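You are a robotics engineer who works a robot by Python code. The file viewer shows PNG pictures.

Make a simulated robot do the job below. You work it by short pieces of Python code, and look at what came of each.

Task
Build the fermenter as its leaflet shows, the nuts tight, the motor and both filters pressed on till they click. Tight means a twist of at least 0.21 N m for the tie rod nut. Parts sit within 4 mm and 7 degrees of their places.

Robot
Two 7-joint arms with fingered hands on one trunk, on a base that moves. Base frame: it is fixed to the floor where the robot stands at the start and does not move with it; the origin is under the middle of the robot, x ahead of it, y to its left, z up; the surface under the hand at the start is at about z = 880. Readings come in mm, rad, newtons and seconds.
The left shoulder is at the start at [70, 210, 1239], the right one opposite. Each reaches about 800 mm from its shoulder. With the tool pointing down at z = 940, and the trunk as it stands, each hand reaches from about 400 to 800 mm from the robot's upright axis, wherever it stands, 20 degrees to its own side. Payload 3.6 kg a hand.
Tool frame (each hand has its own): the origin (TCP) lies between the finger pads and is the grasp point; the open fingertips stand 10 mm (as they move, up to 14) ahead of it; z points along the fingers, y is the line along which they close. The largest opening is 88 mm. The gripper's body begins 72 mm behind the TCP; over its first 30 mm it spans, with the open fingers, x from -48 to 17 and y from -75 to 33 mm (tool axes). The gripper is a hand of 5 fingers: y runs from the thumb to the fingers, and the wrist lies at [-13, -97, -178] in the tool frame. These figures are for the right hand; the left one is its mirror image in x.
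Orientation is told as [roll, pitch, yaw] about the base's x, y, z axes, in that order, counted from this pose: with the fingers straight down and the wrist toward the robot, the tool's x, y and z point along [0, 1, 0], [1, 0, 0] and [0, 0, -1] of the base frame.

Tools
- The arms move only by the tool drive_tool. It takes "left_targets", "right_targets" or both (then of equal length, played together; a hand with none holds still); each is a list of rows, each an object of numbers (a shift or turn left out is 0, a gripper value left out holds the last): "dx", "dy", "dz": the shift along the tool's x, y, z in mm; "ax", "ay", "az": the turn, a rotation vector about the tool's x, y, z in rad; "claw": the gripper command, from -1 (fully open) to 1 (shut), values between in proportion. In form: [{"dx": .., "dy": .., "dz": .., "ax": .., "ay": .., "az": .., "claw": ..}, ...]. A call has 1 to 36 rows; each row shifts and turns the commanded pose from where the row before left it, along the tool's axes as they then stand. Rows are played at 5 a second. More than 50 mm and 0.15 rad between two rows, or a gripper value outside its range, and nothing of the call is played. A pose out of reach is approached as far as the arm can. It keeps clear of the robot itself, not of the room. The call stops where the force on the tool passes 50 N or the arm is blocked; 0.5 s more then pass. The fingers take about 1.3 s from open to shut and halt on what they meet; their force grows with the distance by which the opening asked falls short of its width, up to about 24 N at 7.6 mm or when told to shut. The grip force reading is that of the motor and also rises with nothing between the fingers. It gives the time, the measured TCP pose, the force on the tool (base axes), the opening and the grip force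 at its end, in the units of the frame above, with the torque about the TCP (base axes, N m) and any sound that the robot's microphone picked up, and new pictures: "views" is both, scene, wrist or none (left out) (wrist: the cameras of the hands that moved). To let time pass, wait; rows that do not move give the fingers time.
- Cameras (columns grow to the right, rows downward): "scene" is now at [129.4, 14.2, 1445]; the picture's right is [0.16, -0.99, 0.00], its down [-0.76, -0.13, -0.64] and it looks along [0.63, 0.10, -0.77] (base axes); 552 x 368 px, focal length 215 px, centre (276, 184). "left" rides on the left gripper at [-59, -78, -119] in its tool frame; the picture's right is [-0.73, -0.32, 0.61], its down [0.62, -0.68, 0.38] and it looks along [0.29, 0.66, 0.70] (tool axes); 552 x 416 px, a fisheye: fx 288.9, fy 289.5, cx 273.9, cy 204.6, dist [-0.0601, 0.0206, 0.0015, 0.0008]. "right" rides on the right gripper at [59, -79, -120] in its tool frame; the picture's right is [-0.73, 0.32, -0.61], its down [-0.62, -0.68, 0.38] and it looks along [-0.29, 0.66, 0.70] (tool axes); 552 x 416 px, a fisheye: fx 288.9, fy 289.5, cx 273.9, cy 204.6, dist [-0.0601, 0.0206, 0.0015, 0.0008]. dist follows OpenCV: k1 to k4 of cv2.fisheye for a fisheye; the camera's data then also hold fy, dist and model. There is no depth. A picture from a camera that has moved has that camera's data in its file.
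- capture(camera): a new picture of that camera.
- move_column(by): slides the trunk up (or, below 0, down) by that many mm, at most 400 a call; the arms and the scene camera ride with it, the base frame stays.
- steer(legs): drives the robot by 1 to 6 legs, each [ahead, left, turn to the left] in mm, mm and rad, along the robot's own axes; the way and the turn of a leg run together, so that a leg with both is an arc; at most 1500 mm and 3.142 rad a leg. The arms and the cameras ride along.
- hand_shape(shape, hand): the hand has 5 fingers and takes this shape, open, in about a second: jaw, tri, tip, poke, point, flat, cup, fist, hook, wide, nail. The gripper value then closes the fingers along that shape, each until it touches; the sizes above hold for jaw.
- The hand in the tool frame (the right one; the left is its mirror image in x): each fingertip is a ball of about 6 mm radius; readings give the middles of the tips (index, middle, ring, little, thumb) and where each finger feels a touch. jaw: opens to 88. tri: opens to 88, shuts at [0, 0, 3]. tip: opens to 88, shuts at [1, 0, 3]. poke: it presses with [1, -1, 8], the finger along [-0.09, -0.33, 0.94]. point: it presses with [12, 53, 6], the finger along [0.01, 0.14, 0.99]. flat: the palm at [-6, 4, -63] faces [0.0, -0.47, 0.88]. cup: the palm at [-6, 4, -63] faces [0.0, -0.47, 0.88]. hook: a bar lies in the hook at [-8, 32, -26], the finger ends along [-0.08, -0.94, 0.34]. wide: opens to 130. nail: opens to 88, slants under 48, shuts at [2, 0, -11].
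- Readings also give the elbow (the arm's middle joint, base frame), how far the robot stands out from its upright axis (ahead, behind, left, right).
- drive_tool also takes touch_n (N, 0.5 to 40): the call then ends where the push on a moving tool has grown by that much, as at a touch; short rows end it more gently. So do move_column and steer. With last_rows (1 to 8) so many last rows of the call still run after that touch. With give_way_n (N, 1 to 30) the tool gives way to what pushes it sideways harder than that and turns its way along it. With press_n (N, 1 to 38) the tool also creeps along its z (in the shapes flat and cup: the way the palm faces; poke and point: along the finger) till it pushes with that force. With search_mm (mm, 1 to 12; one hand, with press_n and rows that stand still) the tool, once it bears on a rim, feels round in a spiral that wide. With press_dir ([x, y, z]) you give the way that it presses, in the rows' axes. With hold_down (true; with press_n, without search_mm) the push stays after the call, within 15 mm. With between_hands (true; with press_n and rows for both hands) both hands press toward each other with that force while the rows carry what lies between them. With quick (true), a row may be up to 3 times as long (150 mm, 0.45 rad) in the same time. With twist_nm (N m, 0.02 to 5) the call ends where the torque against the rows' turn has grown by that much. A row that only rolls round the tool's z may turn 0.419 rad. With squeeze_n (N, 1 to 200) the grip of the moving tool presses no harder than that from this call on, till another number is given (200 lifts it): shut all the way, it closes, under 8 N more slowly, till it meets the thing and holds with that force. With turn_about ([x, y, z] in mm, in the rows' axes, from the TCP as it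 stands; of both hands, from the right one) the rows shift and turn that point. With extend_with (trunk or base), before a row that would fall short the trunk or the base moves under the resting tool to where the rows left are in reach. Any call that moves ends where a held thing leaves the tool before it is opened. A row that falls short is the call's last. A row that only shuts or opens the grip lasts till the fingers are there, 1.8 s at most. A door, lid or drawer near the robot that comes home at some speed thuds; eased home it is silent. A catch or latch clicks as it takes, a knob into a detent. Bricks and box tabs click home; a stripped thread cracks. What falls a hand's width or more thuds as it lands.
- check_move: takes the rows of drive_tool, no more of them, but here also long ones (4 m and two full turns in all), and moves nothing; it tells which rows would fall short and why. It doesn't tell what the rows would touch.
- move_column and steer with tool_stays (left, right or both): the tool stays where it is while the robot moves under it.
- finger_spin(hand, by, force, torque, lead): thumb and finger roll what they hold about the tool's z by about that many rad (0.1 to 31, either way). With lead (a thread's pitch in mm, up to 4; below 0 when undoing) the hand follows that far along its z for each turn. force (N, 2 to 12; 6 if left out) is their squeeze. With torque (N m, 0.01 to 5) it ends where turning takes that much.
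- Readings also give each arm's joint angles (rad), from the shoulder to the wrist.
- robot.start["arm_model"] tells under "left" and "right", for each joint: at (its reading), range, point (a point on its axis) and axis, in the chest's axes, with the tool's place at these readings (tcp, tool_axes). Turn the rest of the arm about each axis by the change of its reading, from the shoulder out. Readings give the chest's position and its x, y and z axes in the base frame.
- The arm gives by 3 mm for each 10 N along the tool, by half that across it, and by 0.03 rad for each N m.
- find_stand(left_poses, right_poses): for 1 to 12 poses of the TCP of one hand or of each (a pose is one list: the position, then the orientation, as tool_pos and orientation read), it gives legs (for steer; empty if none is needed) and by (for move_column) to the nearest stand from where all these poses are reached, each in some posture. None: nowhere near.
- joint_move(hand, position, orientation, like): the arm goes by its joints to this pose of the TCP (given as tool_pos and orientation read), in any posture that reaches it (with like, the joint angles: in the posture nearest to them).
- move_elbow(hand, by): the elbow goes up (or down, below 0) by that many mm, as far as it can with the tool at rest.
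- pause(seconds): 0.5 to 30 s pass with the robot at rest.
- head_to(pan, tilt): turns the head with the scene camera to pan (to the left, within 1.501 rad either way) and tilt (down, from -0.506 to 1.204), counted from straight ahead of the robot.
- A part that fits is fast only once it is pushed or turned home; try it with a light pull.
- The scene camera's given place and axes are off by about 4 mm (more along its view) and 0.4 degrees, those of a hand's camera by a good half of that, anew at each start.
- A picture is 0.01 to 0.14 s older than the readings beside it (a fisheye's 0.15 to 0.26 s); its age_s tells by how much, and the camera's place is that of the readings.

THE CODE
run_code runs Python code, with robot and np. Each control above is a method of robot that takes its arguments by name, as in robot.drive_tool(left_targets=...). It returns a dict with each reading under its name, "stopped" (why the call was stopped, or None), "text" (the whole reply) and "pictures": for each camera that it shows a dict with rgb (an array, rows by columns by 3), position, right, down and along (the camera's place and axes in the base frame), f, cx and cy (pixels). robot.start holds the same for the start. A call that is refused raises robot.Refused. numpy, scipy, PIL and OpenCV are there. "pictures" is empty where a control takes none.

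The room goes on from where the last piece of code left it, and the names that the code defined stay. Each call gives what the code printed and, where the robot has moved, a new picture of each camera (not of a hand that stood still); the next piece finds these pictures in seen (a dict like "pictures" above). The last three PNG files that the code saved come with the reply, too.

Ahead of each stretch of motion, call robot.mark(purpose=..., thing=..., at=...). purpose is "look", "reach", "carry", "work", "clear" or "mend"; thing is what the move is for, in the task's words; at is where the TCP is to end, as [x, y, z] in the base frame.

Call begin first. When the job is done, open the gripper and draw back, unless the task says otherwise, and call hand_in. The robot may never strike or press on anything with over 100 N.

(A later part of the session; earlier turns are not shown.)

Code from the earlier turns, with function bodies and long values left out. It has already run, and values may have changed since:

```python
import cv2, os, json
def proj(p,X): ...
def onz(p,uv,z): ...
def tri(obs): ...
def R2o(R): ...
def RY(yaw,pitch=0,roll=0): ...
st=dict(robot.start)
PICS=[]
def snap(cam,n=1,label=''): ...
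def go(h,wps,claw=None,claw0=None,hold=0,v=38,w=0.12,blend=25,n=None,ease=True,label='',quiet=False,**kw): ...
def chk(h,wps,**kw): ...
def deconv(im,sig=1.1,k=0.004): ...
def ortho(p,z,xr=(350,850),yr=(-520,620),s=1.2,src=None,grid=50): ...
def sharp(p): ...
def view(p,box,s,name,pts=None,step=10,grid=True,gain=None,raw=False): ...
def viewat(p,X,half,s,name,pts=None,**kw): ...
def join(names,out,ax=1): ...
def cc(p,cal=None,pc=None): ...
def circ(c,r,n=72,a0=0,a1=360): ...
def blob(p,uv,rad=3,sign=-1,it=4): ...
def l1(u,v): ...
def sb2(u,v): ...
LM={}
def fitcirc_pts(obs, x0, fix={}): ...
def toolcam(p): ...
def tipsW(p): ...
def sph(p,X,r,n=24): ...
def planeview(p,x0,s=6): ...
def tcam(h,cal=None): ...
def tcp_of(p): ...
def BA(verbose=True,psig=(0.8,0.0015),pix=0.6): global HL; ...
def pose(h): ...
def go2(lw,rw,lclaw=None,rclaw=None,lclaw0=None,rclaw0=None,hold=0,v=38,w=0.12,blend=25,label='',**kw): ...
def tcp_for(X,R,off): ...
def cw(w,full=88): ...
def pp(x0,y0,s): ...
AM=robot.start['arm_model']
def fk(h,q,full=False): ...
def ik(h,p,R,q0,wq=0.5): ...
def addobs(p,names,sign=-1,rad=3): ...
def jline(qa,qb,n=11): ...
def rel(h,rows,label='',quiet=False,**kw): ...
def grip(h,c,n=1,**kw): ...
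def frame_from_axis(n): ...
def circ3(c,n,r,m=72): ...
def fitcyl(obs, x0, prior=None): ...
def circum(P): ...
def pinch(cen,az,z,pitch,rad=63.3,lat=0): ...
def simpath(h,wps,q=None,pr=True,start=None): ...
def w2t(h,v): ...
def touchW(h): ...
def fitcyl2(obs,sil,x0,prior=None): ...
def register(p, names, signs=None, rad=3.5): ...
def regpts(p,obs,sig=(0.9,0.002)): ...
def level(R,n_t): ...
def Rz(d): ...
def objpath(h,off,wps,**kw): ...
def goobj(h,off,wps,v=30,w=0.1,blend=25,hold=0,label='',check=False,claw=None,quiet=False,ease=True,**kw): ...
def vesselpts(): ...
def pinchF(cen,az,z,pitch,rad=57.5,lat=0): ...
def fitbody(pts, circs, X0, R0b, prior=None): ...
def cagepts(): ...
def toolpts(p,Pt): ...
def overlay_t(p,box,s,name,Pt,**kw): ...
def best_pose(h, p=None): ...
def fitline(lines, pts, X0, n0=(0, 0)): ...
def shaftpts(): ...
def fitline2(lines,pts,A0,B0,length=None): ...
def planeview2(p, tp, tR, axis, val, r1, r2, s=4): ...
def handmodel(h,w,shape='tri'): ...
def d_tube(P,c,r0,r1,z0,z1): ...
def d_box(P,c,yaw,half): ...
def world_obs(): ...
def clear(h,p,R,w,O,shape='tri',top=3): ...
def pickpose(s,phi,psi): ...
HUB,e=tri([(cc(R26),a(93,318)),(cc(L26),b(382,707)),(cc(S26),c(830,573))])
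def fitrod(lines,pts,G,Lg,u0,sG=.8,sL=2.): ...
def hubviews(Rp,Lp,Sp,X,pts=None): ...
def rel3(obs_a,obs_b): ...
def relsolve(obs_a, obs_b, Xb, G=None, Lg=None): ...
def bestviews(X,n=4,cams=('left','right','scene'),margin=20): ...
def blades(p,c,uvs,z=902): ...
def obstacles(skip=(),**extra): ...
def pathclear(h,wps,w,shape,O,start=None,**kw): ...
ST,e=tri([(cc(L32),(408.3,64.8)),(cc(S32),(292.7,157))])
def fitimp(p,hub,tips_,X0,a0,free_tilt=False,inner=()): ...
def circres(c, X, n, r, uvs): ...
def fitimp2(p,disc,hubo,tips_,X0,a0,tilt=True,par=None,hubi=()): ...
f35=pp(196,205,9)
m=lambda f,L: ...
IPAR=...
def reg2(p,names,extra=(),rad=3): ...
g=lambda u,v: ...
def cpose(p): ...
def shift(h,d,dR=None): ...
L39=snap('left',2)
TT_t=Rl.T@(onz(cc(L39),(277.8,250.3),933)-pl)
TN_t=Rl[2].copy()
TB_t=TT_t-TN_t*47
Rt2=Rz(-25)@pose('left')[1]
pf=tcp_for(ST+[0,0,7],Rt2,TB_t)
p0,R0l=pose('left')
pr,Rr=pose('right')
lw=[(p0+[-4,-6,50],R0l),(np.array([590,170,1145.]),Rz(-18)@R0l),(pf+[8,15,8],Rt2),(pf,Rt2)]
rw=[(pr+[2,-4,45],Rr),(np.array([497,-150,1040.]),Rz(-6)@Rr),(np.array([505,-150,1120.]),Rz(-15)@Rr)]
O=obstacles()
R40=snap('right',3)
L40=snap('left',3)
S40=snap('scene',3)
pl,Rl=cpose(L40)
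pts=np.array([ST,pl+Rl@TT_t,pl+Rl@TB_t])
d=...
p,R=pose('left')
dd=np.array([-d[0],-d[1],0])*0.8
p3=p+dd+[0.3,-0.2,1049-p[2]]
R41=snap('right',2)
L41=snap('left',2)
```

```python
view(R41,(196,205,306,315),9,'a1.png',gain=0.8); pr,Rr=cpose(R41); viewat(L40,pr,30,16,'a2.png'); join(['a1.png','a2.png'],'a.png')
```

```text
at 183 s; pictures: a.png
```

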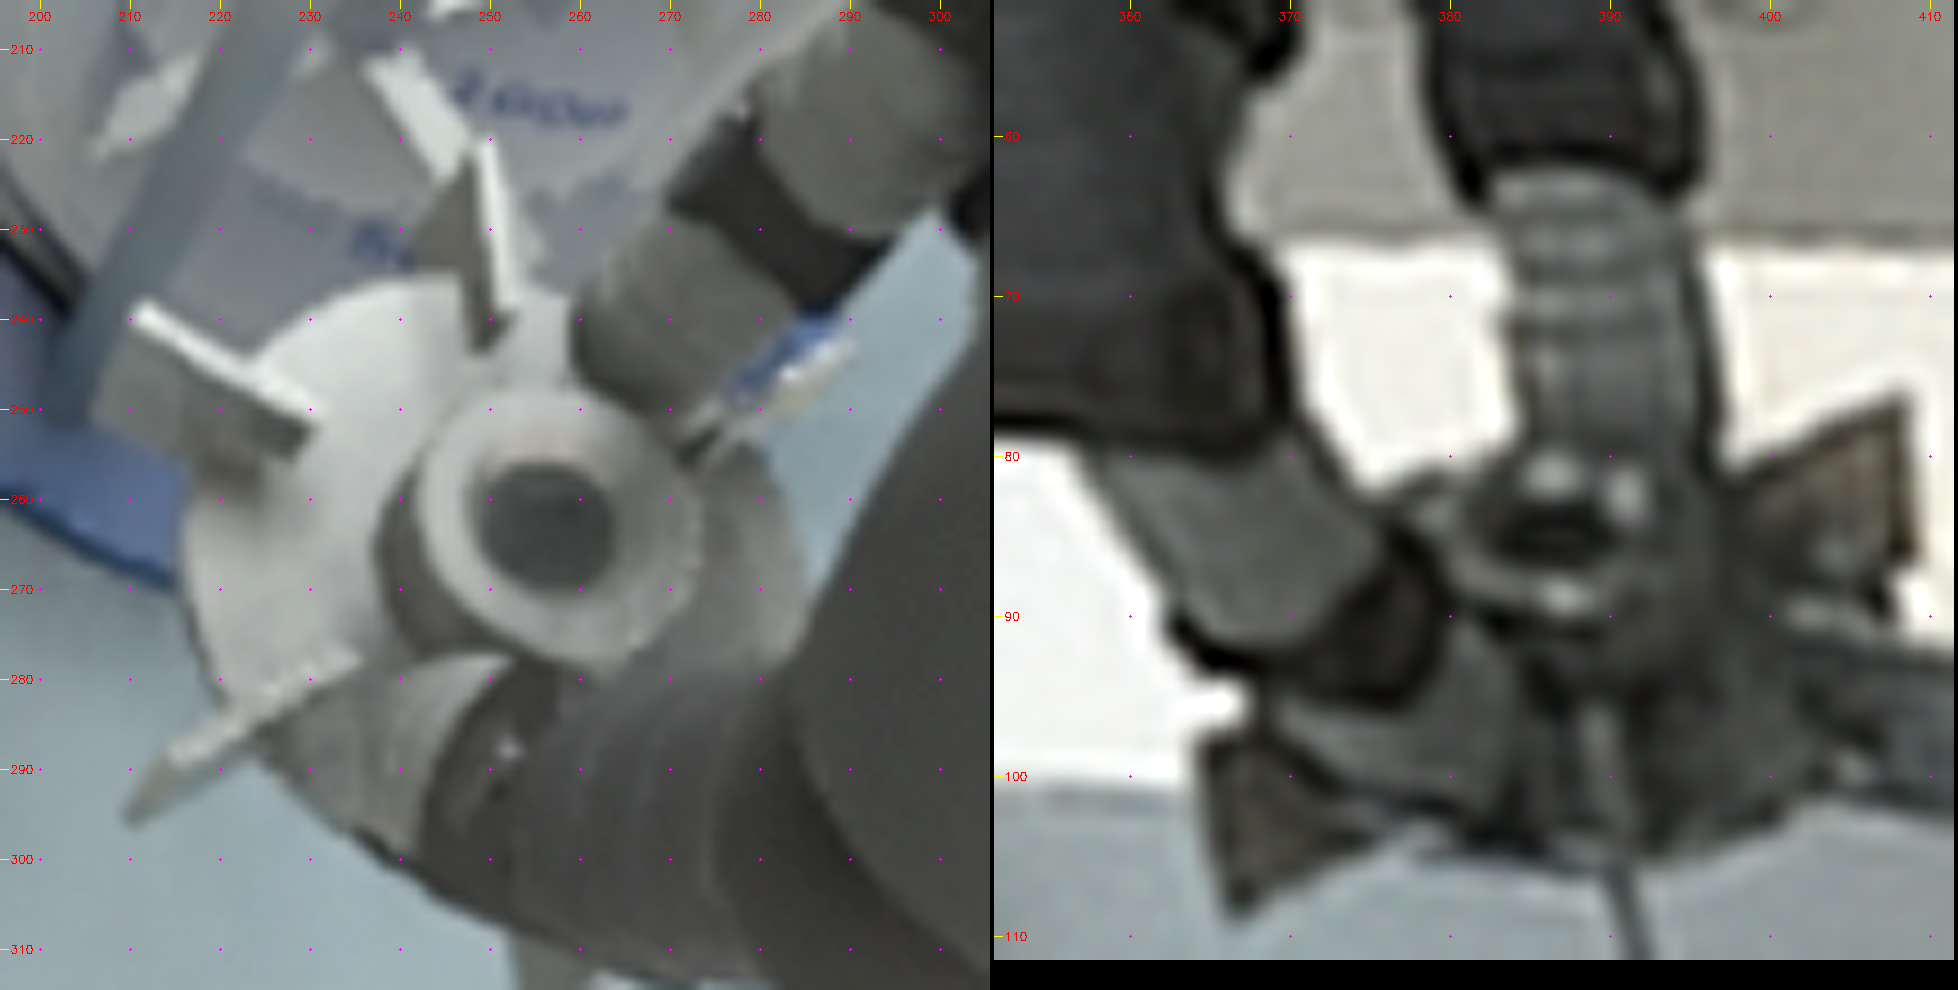

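```python
Xi,ni,_=fitimp2(R41,m(f35,[(181,545),(190,630),(215,695),(255,355),(320,305),(390,280),(450,275),(555,295),(800,520),(808,580),(770,450),(310,795)]),m(f35,[(417,510),(430,445),(480,402),(540,388),(610,403),(703,525),(692,605),(650,652),(590,668),(510,645),(450,598)]),[(249.3,220),(290.3,242),(214.2,289),(210.6,238.8)],pr+[0,0,-3],48,par=IPAR)
IM_t=Rr.T@(Xi-pr); IN_t=Rr.T@ni; IB_t=IM_t-20.5*IN_t; print(IM_t,IN_t)
Rl_=Rz(-16)@level(Rr,IN_t); print(np.degrees(R2o(Rl_)))
pfc=tcp_for(ST+[0,0,7],Rl_,IB_t); offR=pose('right')[0]-pr; pf=pfc+offR
p,R=pose('left')
robot.mark(purpose='clear',thing='teal spacer',at=(p+[0,0,70]).tolist())
r=rel('left',[dict(claw=cw(28))])
r=go('left',[(p+[0,0,72],R),(np.array([520,130,1140.]),RY(-45,-5,-10)),(np.array([520,215,1110.]),RY(-62,-12,-3))],v=32,blend=14)
robot.mark(purpose='carry',thing='second impeller',at=pf.tolist())
r=go('right',[(pf+[0,-45,12],Rl_),(pf,Rl_)],v=30,blend=20,hold=1)
R42=snap('right',3); L42=snap('left',3); S42=snap('scene',3)
pr,Rr=cpose(R42); pts=np.array([ST,pr+Rr@IM_t,pr+Rr@IB_t])
view(R42,(196,205,306,315),6,'a1.png',pts); viewat(L42,ST+[0,0,10],33,10,'a2.png',pts); viewat(S42,ST+[0,0,10],22,15,'a3.png',pts); join(['a1.png','a2.png','a3.png'],'a.png')
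```

```text
imp [ 503.  -150.9 1118.5] ang [48.6  0.5 -1.5] par [ 9.69  3.45 21.43  9.05] rms 0.47
[ 1.22 -0.92  2.96] [ 0.27 -0.01 -0.96]
[15.45  0.8  62.27]
left pos [514.7, 34.9, 1045.5] ori [-13.9   0.2 -40.1] F [-0.4, 0.7, 0.5] T [0.0, -0.02, 0.02] w 28.9 gf 0.1
t 185.1 stopped: None ["left joints allow a turn about the tool's z of: [1.396, -2.269]"]
left pos [518.6, 215.0, 1109.3] ori [ -3.2 -12.1 -61.8] F [-0.7, 0.4, -0.3] T [0.01, -0.02, 0.03] w 29.5 gf 0.2
t 188.3 stopped: None ["left joints allow a turn about the tool's z of: [0.873, -2.793]"]
right pos [515.7, 35.1, 1116.7] ori [15.3  0.8 62.5] F [1.0, 0.1, -0.9] T [0.02, -0.01, -0.01] w 15.7 gf 8.4
t 191.0 stopped: None ["right joints allow a turn about the tool's z of: [0.349, -0.873]"]
at 191 s; pictures: scene, right, left, a.png
```

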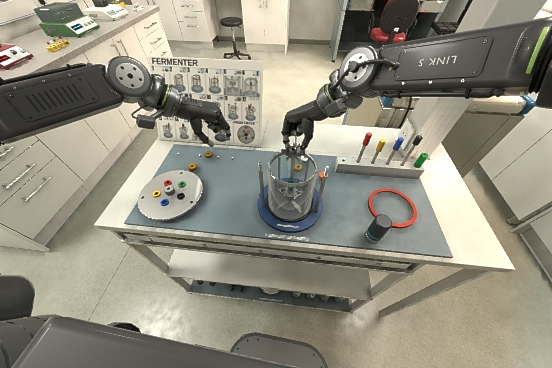

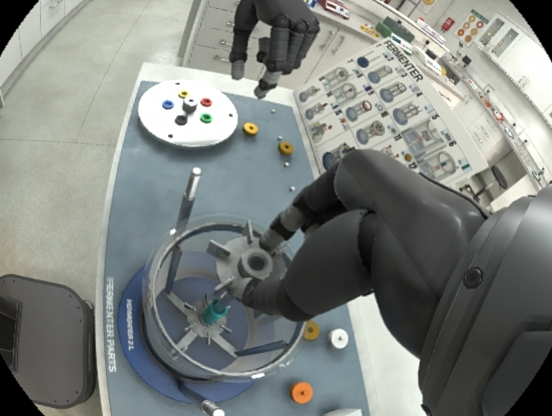

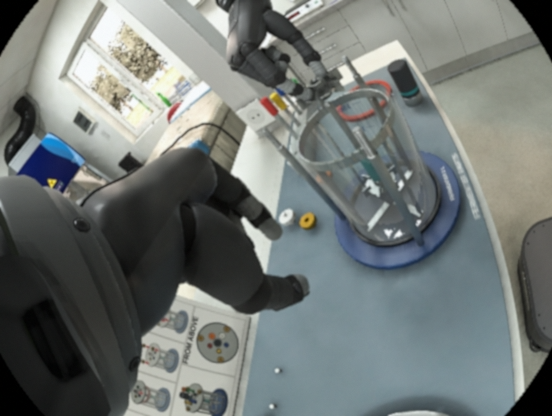

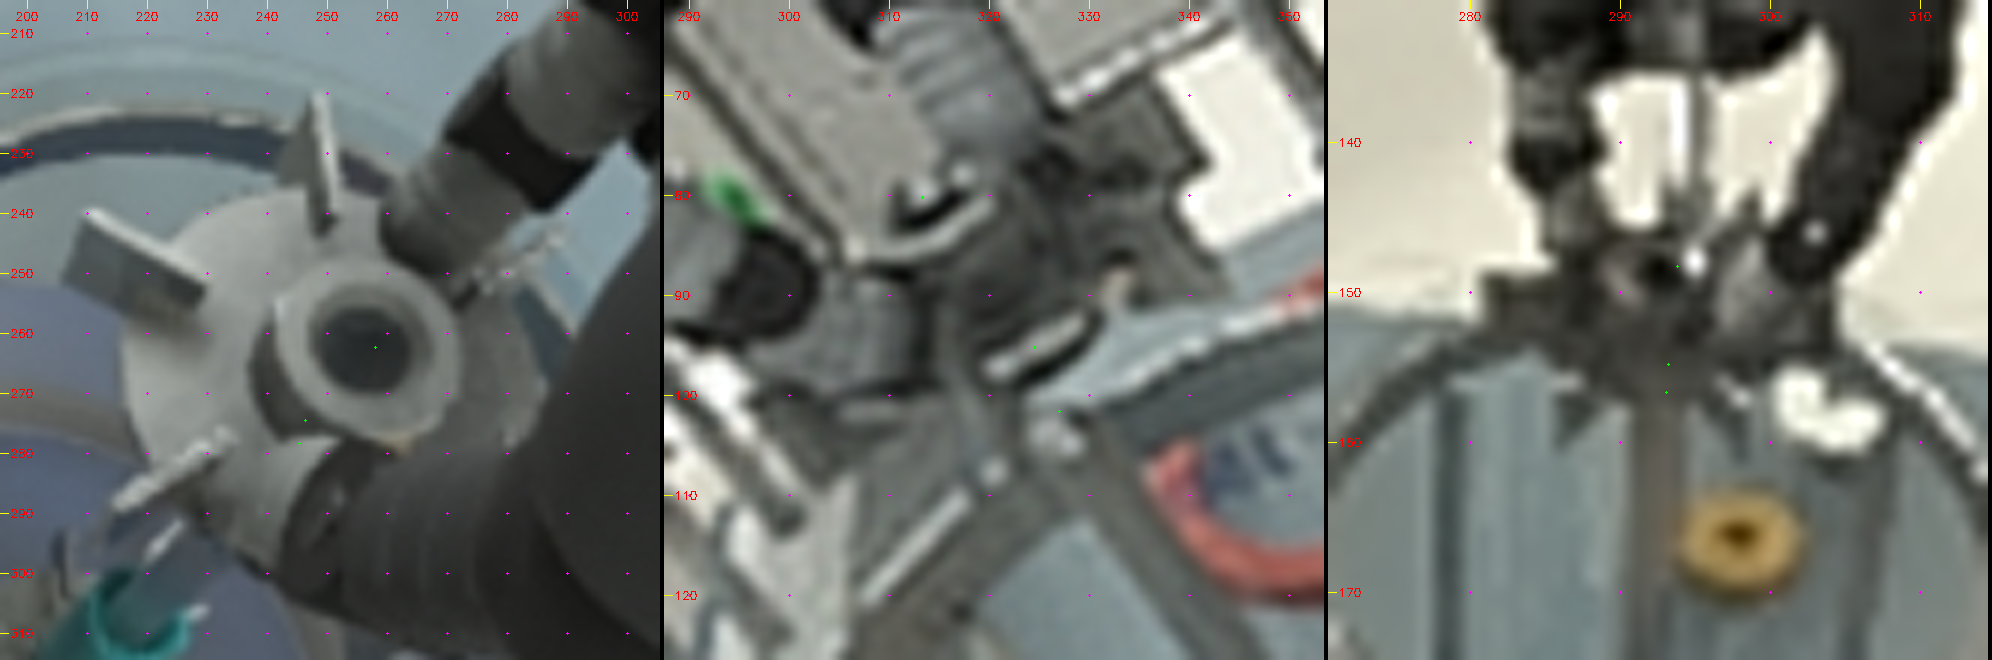

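```python
pts=np.array([LM[k] for k in ['rod left top','rod right top','rod far top','shaft']])
view(L42,(250,40,440,250),5,'a1.png',pts); view(R42,(135,150,355,416),4,'a2.png',np.array([LM[k] for k in ['rod left top','rod right top','orange','white','nut1','shaft']])); join(['a1.png','a2.png'],'a.png')
```

```text
at 191 s; pictures: a.png
```

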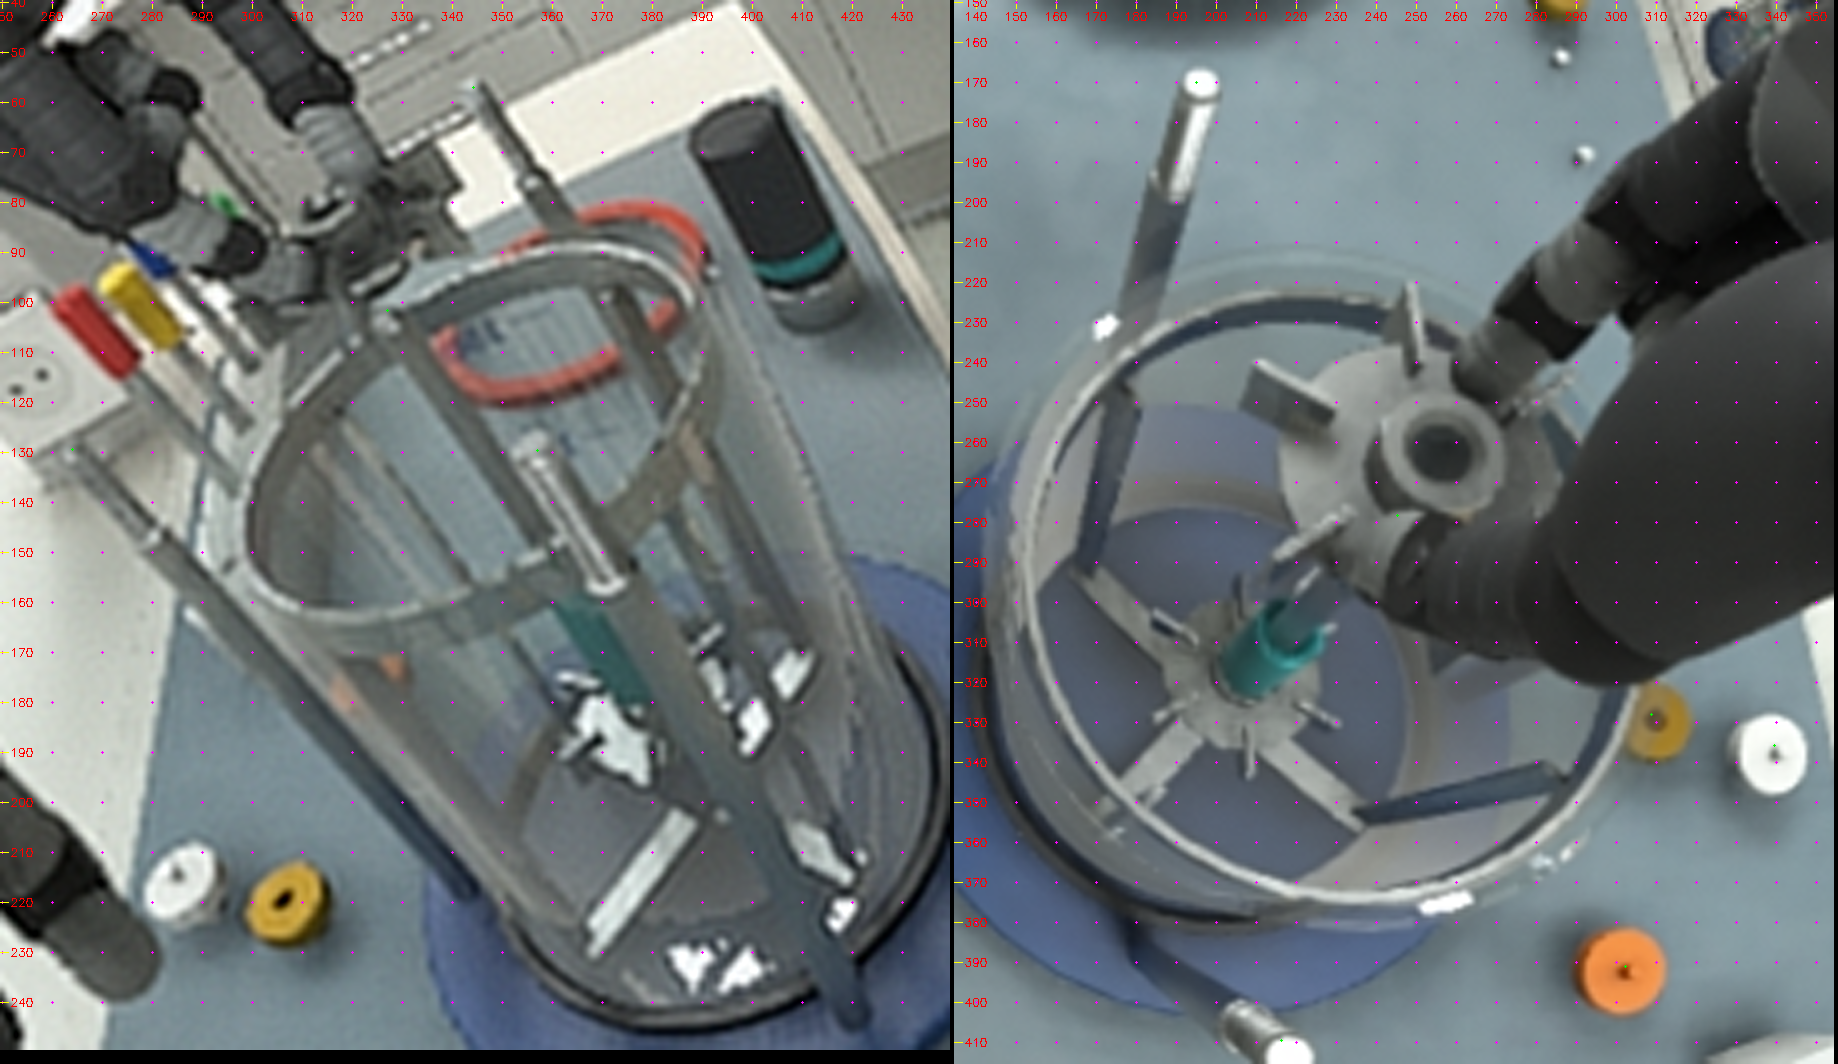

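```python
reg2(R42,['nut3','nut2','plate hub'],[('rod left top',(196,170.3)),('rod right top',(218.2,413.3)),('nut1',(309.8,329.6)),('white',(340.6,338)),('orange',(303.8,392.5))])
reg2(L42,['nut1'],[('rod left top',(356.6,129.3)),('rod right top',(344.5,58.5)),('rod far top',(263.8,130))])
ST2,e=tri([(cc(L42),(327,103.7)),(cc(S40),(292.3,157.1)),(cc(R41),(288.3,119))]); print(ST2,e)
pr,Rr=cpose(R42); B=pr+Rr@IB_t; H_=pr+Rr@IM_t; print('bottom',B,'top',H_,proj(cc(R42),H_),proj(cc(L42),H_),proj(cc(L42),B))
print(tri([(cc(R42),(256.8,262.8)),(cc(L42),(314.3,81.3)),(cc(S42),(292.8,148.3))]))
```

```text
reg right [-1.25 -0.39  2.27] [ 0.08 -0.05 -0.07] res [-0.3  0.   0.   0.2 -0.  -0.   0.2  0.2 -0.2 -0.1  0.2 -0.2  0.2 -0.7 -0.2  0.1]
reg left [ 0.06  0.25 -0.65] [ 0.06  0.   -0.04] res [ 0.   0.3  0.1  0.5 -0.3 -1.2  0.2 -0.3]
[ 515.61   34.02 1086.68] [[0.3, -0.4], [-0.2, -0.0], [0.2, 0.4]]
bottom [ 512.92   35.02 1093.94] top [ 512.85   35.04 1114.44] [[258.1  262.46]] [[314.54  82.76]] [[325.66  97.68]]
(array([ 512.07,   34.87, 1116.04]), [[1.0, -1.2], [-0.0, -0.1], [0.2, 0.3]])
at 191 s; pictures: none, as the robot has not moved
```

```python
p,R=pose('right'); d=np.array([2.8,-1.0,0])
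p3=p+d+[0.3,-0.3,-70.5]; print(clear('right',p3,R,31,obstacles(),'tip',4))
robot.mark(purpose='carry',thing='second impeller',at=p3.tolist())
r=go('right',[(p+d+[0,0,-3],R),(p3,R)],v=5,blend=2,touch_n=3.5,ease=False)
R43=snap('right',2); L43=snap('left',2)
view(R43,(196,205,306,315),7,'a1.png'); viewat(L43,ST+[0,0,-30],55,7,'a2.png'); join(['a1.png','a2.png'],'a.png')
```

```text
[(6.4, 'shaft', [-7, -1, -33]), (7.1, 'rod far top', [-36, 20, -70]), (9.1, 'baffle49', [5, 32, -6]), (9.1, 'glass', [-36, 10, -42])]
right pos [519.7, 32.8, 1046.5] ori [15.3  0.8 62.5] F [0.7, 0.4, -0.8] T [0.01, -0.01, 0.02] w 15.7 gf 8.2
t 194.5 stopped: None ["right joints allow a turn about the tool's z of: [0.349, -0.873]"]
at 194 s; pictures: scene, right, a.png
```

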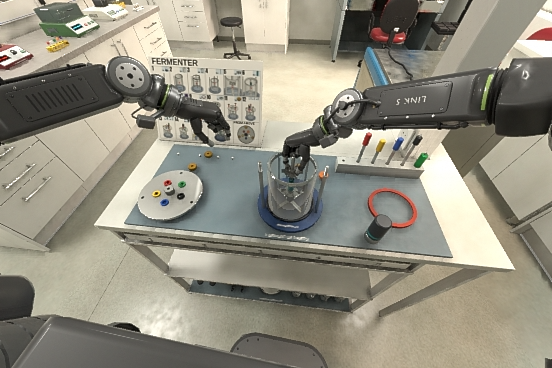

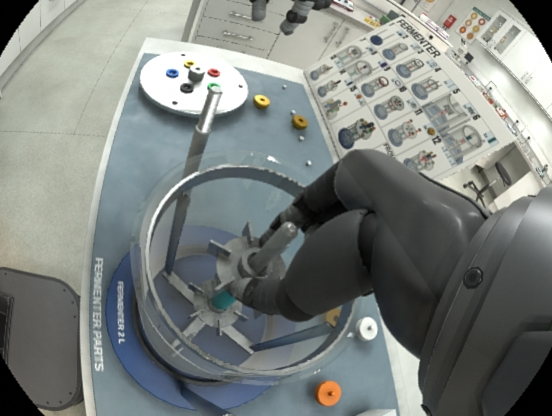

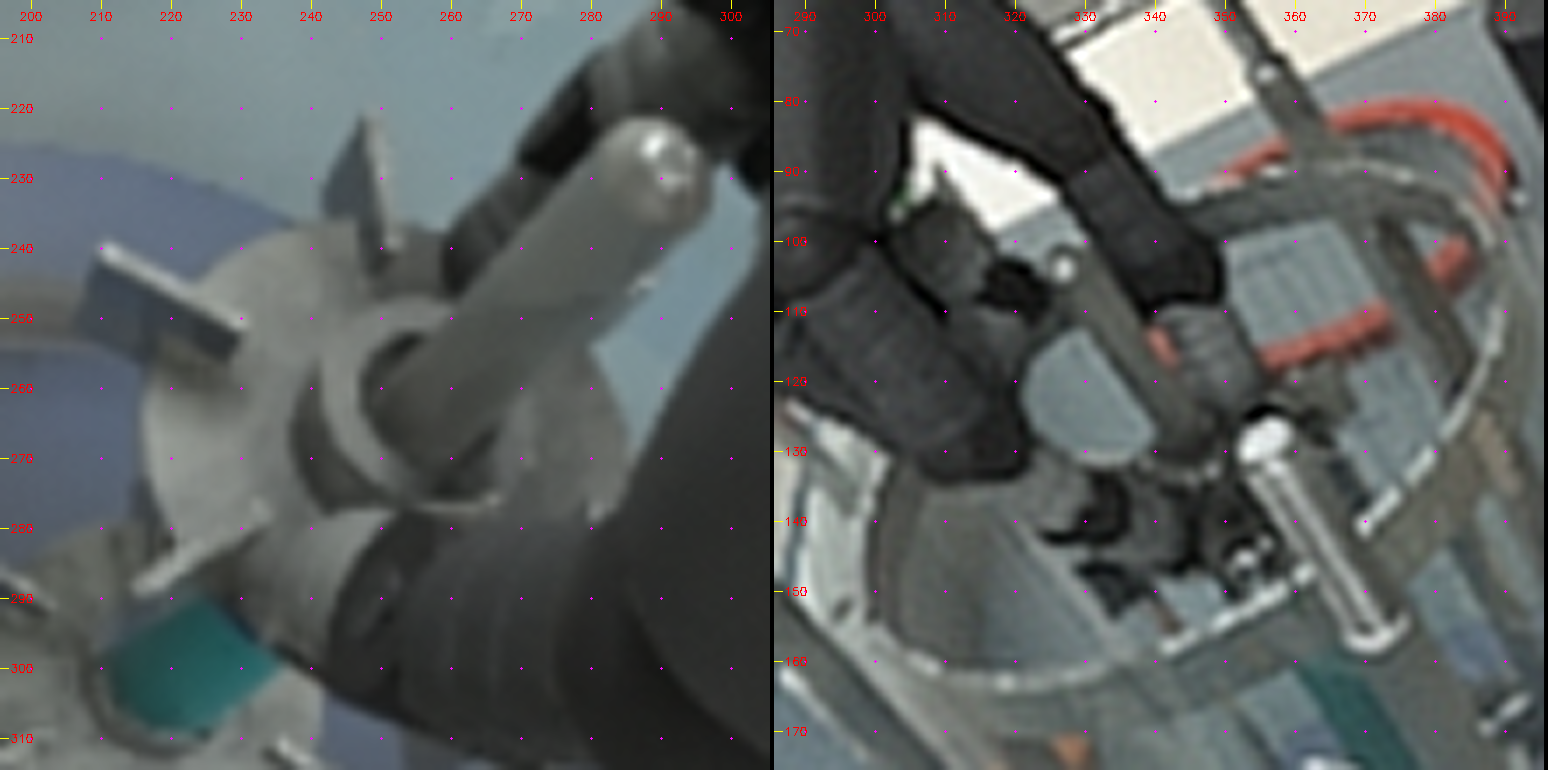

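```python
PC=np.array([739,-211,895.])
def purple(p):
    hsv=cv2.cvtColor(p['rgb'],cv2.COLOR_RGB2HSV); m_=(hsv[...,0]>125)&(hsv[...,0]<150)&(hsv[...,1]>70)&(hsv[...,2]>25)
    u,v=proj(cc(p),PC)[0]; yy,xx=np.nonzero(m_); k=np.hypot(xx-u,yy-v)<25
    return k.sum()
res=[]
for q in PICS:
    c=cc(q); 
    if (PC-c['position'])@c['along']<=0: continue
    n=purple(q)
    if n>3: res.append((n,q['id'],q['cam']))
print(sorted(res,reverse=True)[:20])
ids=[r_[1] for r_ in sorted(res,reverse=True)[:4]]
for i,k in enumerate(ids): viewat(PICS[k],PC,28,8,f'a{i}.png',np.array([[739,-211,900],[739,-211,886]]))
join([f'a{i}.png' for i in range(len(ids))],'a.png')
view(S42,(60,215,500,368),4,'b.png')
```

```text
[(np.int64(42), 13, 'left'), (np.int64(20), 12, 'left'), (np.int64(9), 48, 'right'), (np.int64(7), 52, 'right'), (np.int64(7), 35, 'right'), (np.int64(7), 32, 'right'), (np.int64(5), 41, 'right'), (np.int64(5), 14, 'right'), (np.int64(5), 10, 'right'), (np.int64(4), 38, 'right'), (np.int64(4), 21, 'right'), (np.int64(4), 18, 'right')]
at 194 s; pictures: a.png, b.png
```

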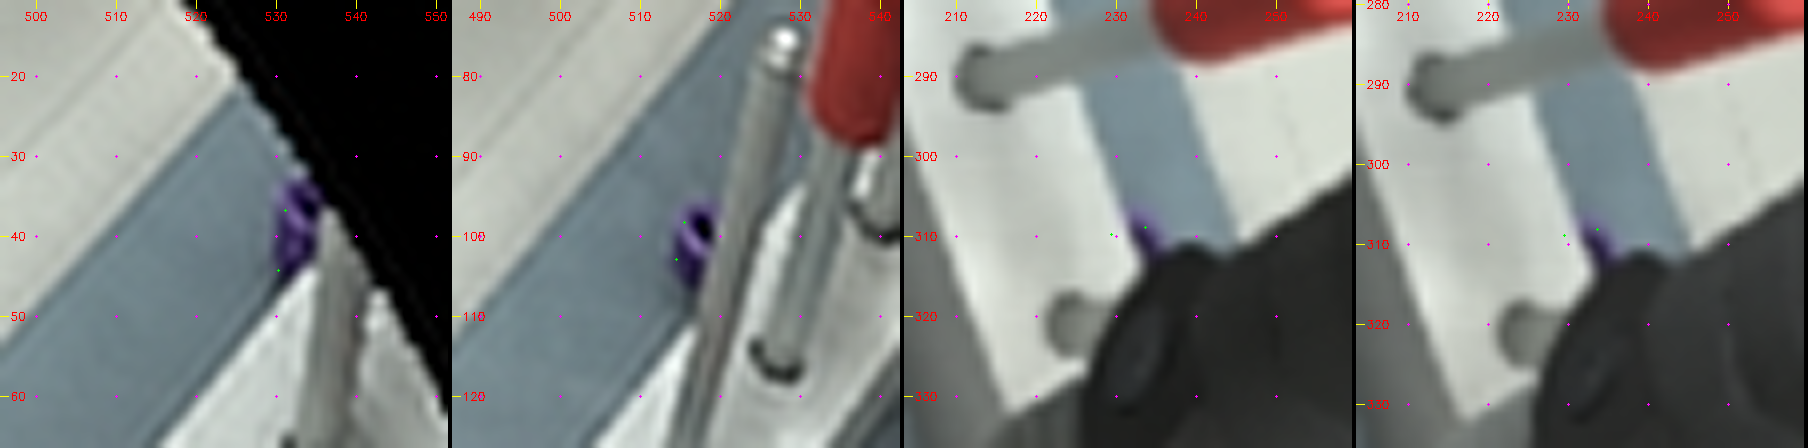

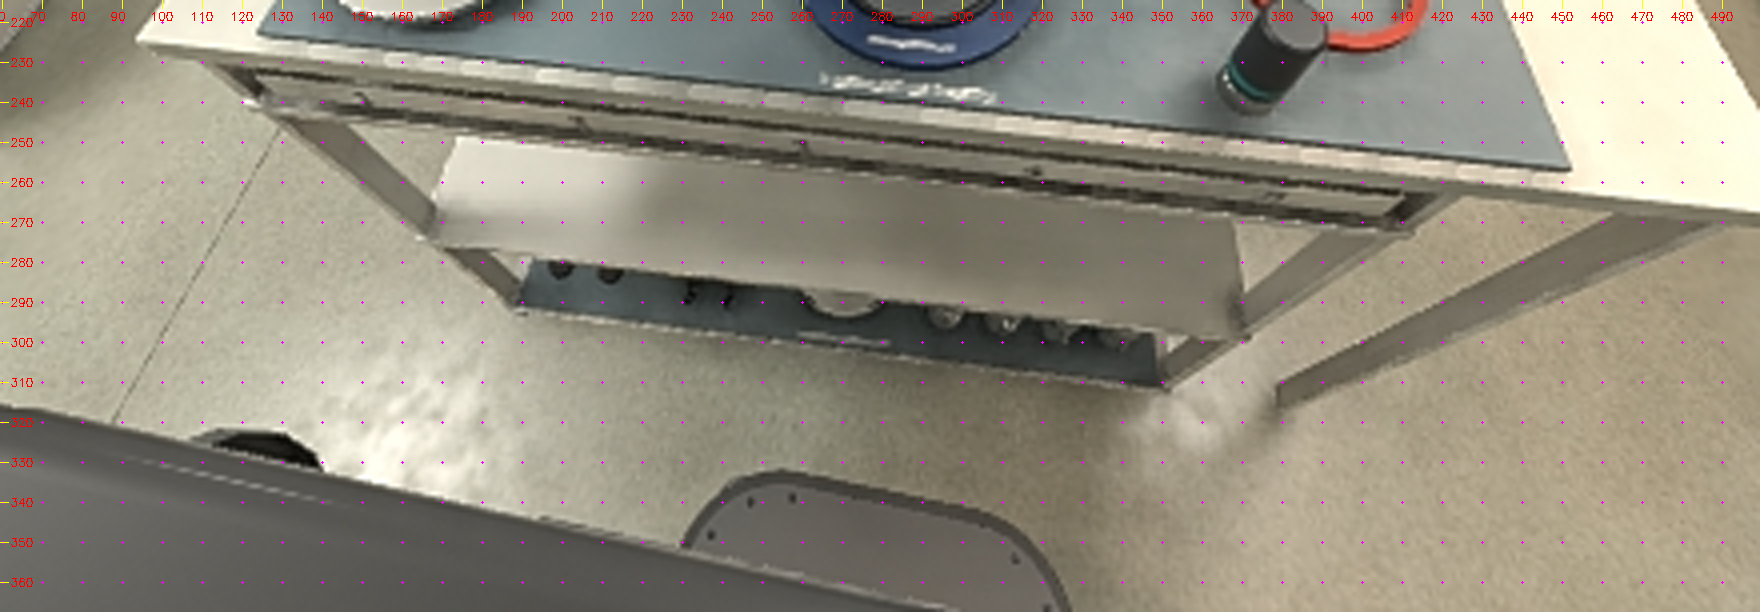

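```python
cs=cc(S42)
print('table corner',onz(cs,(94,225),880),onz(cs,(452,258),886))
for z in (0,100,200): print('shelf',z,onz(cs,(188,292),z).round(),onz(cs,(351,312),z).round(),onz(cs,(380,316),z).round())
for z in (200,250,300,350): print('base',z,[onz(cs,uv,z).round().tolist() for uv in [(255,332),(305,342),(231,351),(327,366)]])
for z in (200,250,300,350): print('baseR',z,[onz(cc(R42),uv,z).round().tolist() for uv in [(92,310),(95,390),(55,277),(20,275)]])
print(tri([(cc(PICS[13]),(533,35.8)),(cc(PICS[12]),(517.8,99)),(cc(PICS[48]),(233,309.5))]))
for h,R_ in (('left',RY(-87,0,0)),('left',RY(-87,0,-8)),('right',RY(93,0,28))):
    po=[[739,-211,897]+list(R2o(R_)),[739,-211,1080]+list(R2o(R_))]
    po=[[float(x) for x in a] for a in po]
    r=robot.find_stand(**{h+'_poses':po}); print(h,r['text'][:400])
```

```text
table corner [347.96 591.27 880.  ] [ 416.67 -413.39  886.  ]
shelf 0 [368. 598.   0.] [ 427. -388.    0.] [ 434. -552.    0.]
shelf 100 [352. 558. 100.] [ 406. -360.  100.] [ 413. -514.  100.]
shelf 200 [336. 517. 200.] [ 386. -333.  200.] [ 392. -475.  200.]
base 200 [[223.0, 126.0, 200.0], [225.0, -114.0, 200.0], [135.0, 218.0, 200.0], [155.0, -217.0, 200.0]]
base 250 [[220.0, 121.0, 250.0], [221.0, -109.0, 250.0], [135.0, 210.0, 250.0], [154.0, -208.0, 250.0]]
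base 300 [[216.0, 117.0, 300.0], [217.0, -104.0, 300.0], [135.0, 201.0, 300.0], [153.0, -198.0, 300.0]]
base 350 [[212.0, 112.0, 350.0], [213.0, -99.0, 350.0], [134.0, 193.0, 350.0], [152.0, -189.0, 350.0]]
baseR 200 [[230.0, 158.0, 200.0], [243.0, -133.0, 200.0], [61.0, 258.0, 200.0], [-101.0, 236.0, 200.0]]
baseR 250 [[240.0, 150.0, 250.0], [253.0, -128.0, 250.0], [80.0, 244.0, 250.0], [-74.0, 224.0, 250.0]]
baseR 300 [[251.0, 141.0, 300.0], [263.0, -122.0, 300.0], [99.0, 231.0, 300.0], [-48.0, 212.0, 300.0]]
baseR 350 [[262.0, 133.0, 350.0], [273.0, -117.0, 350.0], [118.0, 218.0, 350.0], [-21.0, 200.0, 350.0]]
(array([ 735.37, -211.11,  903.23]), [[0.6, 0.5], [-0.5, -0.6], [-0.2, -0.1]])
left legs: [[75.0, -75.0, 0.0], [0.0, 0.0, -1.047]]
by: -100.0
left legs: [[75.0, -150.0, 0.0], [0.0, 0.0, -1.047]]
by: -100.0
right legs: [[750.0, -750.0, 0.0], [0.0, 0.0, 1.571]]
by: 0.0
at 194 s; pictures: scene
```

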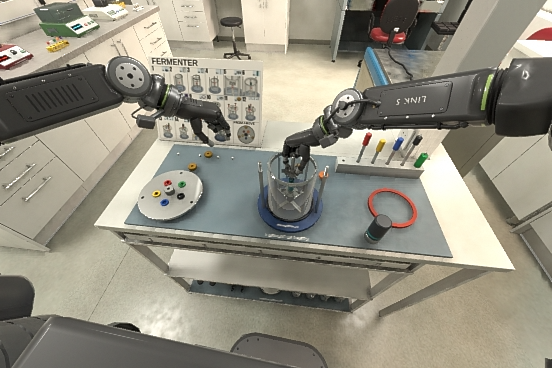

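```python
LM['collar']=np.array([735.4,-211.1,903.])
O=obstacles(skip=['post'])
O['rack']=lambda P:d_box(P,[698.4,-246.5,910],3.3,[18.7,140,24])
res=[]
for yaw in range(-125,-70,5):
  for roll in range(-20,6,4):
    for pit in (-12,-6,0,6,12):
        R_=RY(yaw,pit,roll); g_=tcp_for(LM['collar']+[0,0,-6],R_,[0,0,3.5])
        O2={k:O[k] for k in('red','yellow','blue','black','rack')}
        c_=min(clear('left',g_+[0,0,dz],R_,28,O2,'tip',1)[0] for dz in (0,15,30,50,70,100))
        res.append((c_[0],yaw,roll,pit,c_[1],c_[2],(g_+R_@[13,-97,-178]).round().tolist()))
for r_ in sorted(res,reverse=True)[:6]: print(r_)
print()
for r_ in sorted([x for x in res if x[0]>11],key=lambda x:x[-1][0])[:12]: print(r_)
```

```text
(12.9, -85, -20, 0, 'rack', [-5, 30, -6], [801.0, -108.0, 1063.0])
(12.9, -85, -20, -6, 'rack', [-5, 30, -6], [799.0, -91.0, 1052.0])
(12.8, -85, -20, -12, 'rack', [-5, 30, -6], [798.0, -76.0, 1039.0])
(12.5, -80, -20, 0, 'rack', [0, -20, 2], [792.0, -103.0, 1063.0])
(12.3, -80, -20, -6, 'rack', [-2, -27, -12], [789.0, -86.0, 1052.0])
(12.2, -80, -20, -12, 'rack', [-2, -27, -12], [786.0, -71.0, 1039.0])

(11.4, -85, -12, -6, 'rack', [-5, 30, -6], [776.0, -92.0, 1061.0])
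(11.5, -85, -12, 0, 'rack', [-5, 30, -6], [777.0, -110.0, 1072.0])
(11.3, -80, -16, -6, 'rack', [-2, -27, -12], [777.0, -88.0, 1057.0])
(11.4, -80, -16, 0, 'rack', [-2, -27, -12], [780.0, -105.0, 1068.0])
(12.1, -85, -16, -12, 'rack', [-5, 30, -6], [786.0, -76.0, 1044.0])
(12.2, -80, -20, -12, 'rack', [-2, -27, -12], [786.0, -71.0, 1039.0])
(12.1, -85, -16, -6, 'rack', [-5, 30, -6], [788.0, -92.0, 1057.0])
(12.2, -85, -16, 0, 'rack', [-5, 30, -6], [789.0, -109.0, 1068.0])
(12.3, -80, -20, -6, 'rack', [-2, -27, -12], [789.0, -86.0, 1052.0])
(12.5, -80, -20, 0, 'rack', [0, -20, 2], [792.0, -103.0, 1063.0])
(12.8, -85, -20, -12, 'rack', [-5, 30, -6], [798.0, -76.0, 1039.0])
(12.9, -85, -20, -6, 'rack', [-5, 30, -6], [799.0, -91.0, 1052.0])
at 194 s; pictures: none, as the robot has not moved
```

```python
Op={k:O[k] for k in('red','yellow','blue','black')}
for yaw in (-80,-87,-95,-102):
  for roll in (-12,-8,-4,0):
    for pit in (-10,):
        R_=RY(yaw,pit,roll); g_=tcp_for(LM['collar']+[0,0,-6],R_,[0,0,3.5])
        c_=min(clear('left',g_+[0,0,dz],R_,28,Op,'tip',1)[0] for dz in (0,15,30,50,70,100,130))
        print(yaw,roll,pit,c_,clear('left',g_,R_,28,{'rack':O['rack']},'tip',1),(g_+R_@[13,-97,-178]).round())
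import contextlib
@contextlib.contextmanager
def stand(x,y,th,dz=0):
    a,b=st['chest position'],st['chest axes']
    st['chest position']=(np.array([x,y,a[2]+dz])+Rz(th)@np.array([3.,0,0])).tolist(); st['chest axes']=Rz(th).T.tolist()
    try: yield
    finally: st['chest position'],st['chest axes']=a,b
def ikbest(h,p,R,q0=None,n=8):
    rng=np.random.default_rng(0); lim=np.array(AM[h]['range']); out=[]
    q0=np.array(st[h+'_joint angles']) if q0 is None else q0
    q=q0
    for i in range(4): q,e,ea=ik(h,p,R,q,0.5)
    return q,e,ea
Rc_=RY(-90,-8,-8); gc=tcp_for(LM['collar']+[0,0,-6],Rc_,[0,0,3.5])
for s_ in [(130,-330,0,0),(130,-330,0,-80),(100,-200,-30,0),(100,-200,-30,-80),(90,-120,-45,0),(90,-120,-45,-80),(90,-100,-60,0),(90,-150,-60,0),(110,-250,-20,-60)]:
    with stand(*s_):
        q,e,ea=ikbest('left',gc,Rc_); J=fk('left',q,True)[2]; print(s_,q.round(2),round(e,1),round(ea,3),'sh',J[1].round(),'el',J[3].round(),'wr',J[5].round())
```

```text
-80 -12 -10 (16.2, 'red', [-5, -30, -43]) [(7.8, 'rack', [-5, -30, -43])] [ 763.  -78. 1052.]
-80 -8 -10 (13.0, 'red', [-5, -30, -43]) [(4.7, 'rack', [-5, -30, -43])] [ 751.  -80. 1055.]
-80 -4 -10 (9.8, 'red', [-5, -30, -43]) [(1.6, 'rack', [-5, -30, -43])] [ 739.  -82. 1058.]
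-80 0 -10 (6.6, 'red', [-5, -29, -47]) [(-1.6, 'rack', [-5, -30, -43])] [ 726.  -84. 1059.]
-87 -12 -10 (20.9, 'red', [-5, -30, -43]) [(10.4, 'rack', [-5, 30, -6])] [ 779.  -83. 1052.]
-87 -8 -10 (17.6, 'red', [-5, -30, -43]) [(9.3, 'rack', [-5, -30, -43])] [ 767.  -83. 1055.]
-87 -4 -10 (13.8, 'yellow', [-8, 20, -70]) [(6.1, 'rack', [-5, -30, -43])] [ 754.  -83. 1058.]
-87 0 -10 (8.7, 'yellow', [-8, 20, -70]) [(2.8, 'rack', [-5, -30, -43])] [ 742.  -84. 1059.]
-95 -12 -10 (19.8, 'yellow', [-3, 20, 2]) [(6.6, 'rack', [-5, 30, -6])] [ 797.  -90. 1052.]
-95 -8 -10 (18.0, 'yellow', [-8, 20, -70]) [(5.3, 'rack', [-6, 38, -28])] [ 784.  -88. 1055.]
-95 -4 -10 (12.9, 'yellow', [-8, 20, -70]) [(3.0, 'rack', [-6, 38, -28])] [ 772.  -87. 1058.]
-95 0 -10 (7.9, 'yellow', [-8, 20, -70]) [(0.8, 'rack', [-6, 38, -28])] [ 759.  -86. 1059.]
-102 -12 -10 (16.9, 'yellow', [-5, 30, -6]) [(3.3, 'rack', [-5, 30, -6])] [ 811.  -98. 1052.]
-102 -8 -10 (15.8, 'yellow', [-8, 31, -48]) [(1.6, 'rack', [-6, 38, -28])] [ 799.  -95. 1055.]
-102 -4 -10 (12.1, 'yellow', [-9, 28, -55]) [(-0.6, 'rack', [-6, 38, -28])] [ 787.  -92. 1058.]
-102 0 -10 (7.5, 'yellow', [-8, 20, -70]) [(-2.8, 'rack', [-6, 38, -28])] [ 775.  -90. 1059.]
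(130, -330, 0, 0) [ 1.28  0.15 -1.76  0.21  2.54 -1.41 -1.68] 0.0 0.0 sh [ 201. -121. 1240.] el [ 494. -103. 1148.] wr [ 773.  -90. 1060.]
(130, -330, 0, -80) [ 1.44  0.39 -1.7   0.7   2.45 -1.32 -1.42] 0.0 0.0 sh [ 201. -121. 1160.] el [ 493.  -31. 1118.] wr [ 773.  -90. 1060.]
(100, -200, -30, 0) [ 1.29  0.96 -1.75  1.1   2.52 -0.91 -1.36] 0.0 0.0 sh [ 266.  -54. 1240.] el [ 549.   53. 1181.] wr [ 773.  -90. 1060.]
(100, -200, -30, -80) [ 1.51  1.04 -1.81  1.25  2.46 -0.96 -1.19] 0.0 0.0 sh [ 266.  -54. 1160.] el [ 545.   74. 1142.] wr [ 773.  -90. 1060.]
(90, -120, -45, 0) [ 1.3   1.19 -1.82  1.23  2.59 -0.77 -1.32] 0.0 0.0 sh [ 288.  -22. 1240.] el [ 576.   77. 1197.] wr [ 773.  -90. 1060.]
(90, -120, -45, -80) [ 1.57  1.28 -1.9   1.37  2.46 -0.85 -1.11] 0.0 0.0 sh [ 288.  -22. 1160.] el [ 571.  100. 1151.] wr [ 773.  -90. 1060.]
(90, -100, -60, 0) [ 1.5   1.54 -2.13  1.36  2.77 -0.7  -1.46] 0.0 0.0 sh [ 306.  -57. 1240.] el [ 588.   67. 1223.] wr [ 773.  -90. 1060.]
(90, -150, -60, 0) [ 1.7   1.65 -2.31  1.37  2.73 -0.78 -1.51] 0.0 0.0 sh [ 306. -107. 1240.] el [ 572.   49. 1220.] wr [ 773.  -90. 1060.]
(110, -250, -20, -60) [ 1.43  0.85 -1.76  1.11  2.46 -1.04 -1.28] 0.0 0.0 sh [ 248.  -78. 1180.] el [ 528.   45. 1144.] wr [ 773.  -90. 1060.]
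at 194 s; pictures: none, as the robot has not moved
```

```python
def armclear(h,q,O,top=2):
    J=fk(h,q,True)[2]; S=[]
    for a,b,ra,rb in ((J[1],J[3],60,58),(J[3],J[5],55,48)):
        for s in np.linspace(0,1,25): S.append(np.r_[a+(b-a)*s,ra+(rb-ra)*s])
    S=np.array(S); return sorted((round(float((f(S[:,:3])-S[:,3]).min()),1),k) for k,f in O.items() if k!='mat')[:top]
Rc_=RY(-87,-6,-9); gc=tcp_for(LM['collar']+[0,0,-6],Rc_,[0,0,3.5]); O=obstacles()
print(clear('left',gc,Rc_,28,O,'tip',5))
for s_ in [(75,-190,-35,0),(75,-190,-35,60),(75,-190,-35,100),(75,-230,-35,60),(75,-170,-45,60),(75,-170,-45,100),(75,-220,-45,80),(75,-130,-55,80)]:
    with stand(*s_):
        q,e,ea=ikbest('left',gc+[0,0,150],Rc_); q1=q.copy()
        for dz in (100,50,0): q,e,ea=ikbest('left',gc+[0,0,dz],Rc_,q)
        J=fk('left',q,True)[2]; print(s_,q1.round(2),q.round(2),round(e,1),'el',J[3].round(),armclear('left',q,O))
print(st['left_joint angles'],st['left_elbow'],st['right_joint angles'],st['right_elbow'])
```

```text
[(4.4, 'mat', [0, -20, 2]), (9.0, 'rack', [-5, 30, -6]), (18.6, 'red', [-5, -30, -43]), (20.2, 'yellow', [-8, 20, -70]), (25.8, 'blue', [-6, 38, -28])]
(75, -190, -35, 0) [ 1.7   1.14 -1.86  1.25  2.4  -1.07 -1.01] [ 1.33  1.01 -1.82  1.04  2.58 -0.91 -1.34] 0.0 el [ 541.   37. 1188.] [(14.3, 'rod far top'), (42.6, 'glass')]
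(75, -190, -35, 60) [ 1.55  1.11 -1.85  1.21  2.45 -0.99 -1.12] [ 1.16  0.89 -1.75  0.84  2.65 -0.92 -1.49] 0.0 el [ 539.   10. 1210.] [(37.1, 'rod far top'), (51.7, 'red')]
(75, -190, -35, 100) [ 1.44  1.08 -1.82  1.15  2.49 -0.94 -1.21] [ 1.05  0.77 -1.69  0.61  2.7  -0.98 -1.6 ] 0.0 el [ 533.  -20. 1218.] [(49.3, 'red'), (53.9, 'rod far top')]
(75, -230, -35, 60) [ 1.56  1.19 -1.87  1.21  2.47 -1.03 -1.19] [ 1.16  0.96 -1.78  0.85  2.71 -0.95 -1.56] 0.0 el [ 535.   -9. 1215.] [(47.4, 'rod far top'), (50.3, 'red')]
(75, -170, -45, 60) [ 1.63  1.37 -1.94  1.34  2.44 -0.94 -1.1 ] [ 1.17  1.14 -1.87  1.01  2.81 -0.81 -1.55] 0.0 el [ 560.   18. 1232.] [(49.2, 'rod far top'), (53.3, 'red')]
(75, -170, -45, 100) [ 1.51  1.33 -1.93  1.28  2.52 -0.88 -1.21] [ 1.02  1.03 -1.77  0.84  2.86 -0.85 -1.64] 0.0 el [ 556.   -3. 1241.] [(52.3, 'red'), (60.3, 'rod far top')]
(75, -220, -45, 80) [ 1.61  1.44 -1.98  1.31  2.5  -0.97 -1.24] [ 1.03  1.17 -1.77  0.93  2.86 -0.89 -1.68] 0.0 el [ 551.  -16. 1240.] [(51.2, 'red'), (64.2, 'rod far top')]
(75, -130, -55, 80) [ 1.68  1.55 -2.04  1.4   2.44 -0.87 -1.11] [ 0.9   1.27 -1.63  1.04  2.86 -0.75 -1.6 ] 0.0 el [ 572.   21. 1246.] [(53.8, 'red'), (58.2, 'rod far top')]
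[1.868, 1.159, -1.862, 1.77, 2.241, -0.827, -0.707] [215.4, 478.9, 1275.5] [1.983, 0.302, -2.253, 1.52, -0.51, 0.538, 2.679] [349.1, -280.1, 1343.0]
at 194 s; pictures: none, as the robot has not moved
```

```python
def leg_to(x,y,th):
    x0,y0,h0=st['robot x, y, heading']; d=Rz(-np.degrees(h0))[:2,:2]@np.array([x-x0,y-y0]); a=np.radians(th)-h0
    V=np.eye(2) if abs(a)<1e-4 else np.array([[np.sin(a),-(1-np.cos(a))],[1-np.cos(a),np.sin(a)]])/a
    u=np.linalg.solve(V,d); return [float(u[0]),float(u[1]),float(a)]
p,R=pose('right')
robot.mark(purpose='clear',thing='second impeller',at=[500,-110,1125])
r=rel('right',[dict(claw=cw(31))])
r=go('right',[(p+[0,0,76],R),(np.array([500,-110,1128.]),RY(62,0,5))],v=32,blend=14)
R44=snap('right',2); L44=snap('left',2); S44=snap('scene',2)
viewat(R44,ST+[0,0,-70],70,6,'a1.png',np.array([HUB+[0,0,z] for z in (20.5,67.5,88)])); viewat(L44,ST+[0,0,-70],70,6,'a2.png'); join(['a1.png','a2.png'],'a.png')
print(leg_to(70,-200,-37))
```

```text
right pos [519.5, 32.8, 1046.7] ori [15.3  0.8 62.5] F [0.8, -0.1, 0.0] T [0.01, -0.01, -0.02] w 28.6 gf 0.1
t 195.6 stopped: None ["right joints allow a turn about the tool's z of: [0.349, -0.873]"]
right pos [499.9, -110.8, 1126.1] ori [ 5.1 -0.2 61.9] F [-0.3, -0.6, 0.6] T [0.0, 0.01, 0.02] w 28.5 gf 0.1
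t 197.9 stopped: None ["right joints allow a turn about the tool's z of: [0.175, -1.047]"]
[130.43328018554138, -168.1559782614352, -0.649771823237902]
at 198 s; pictures: scene, right, a.png
```

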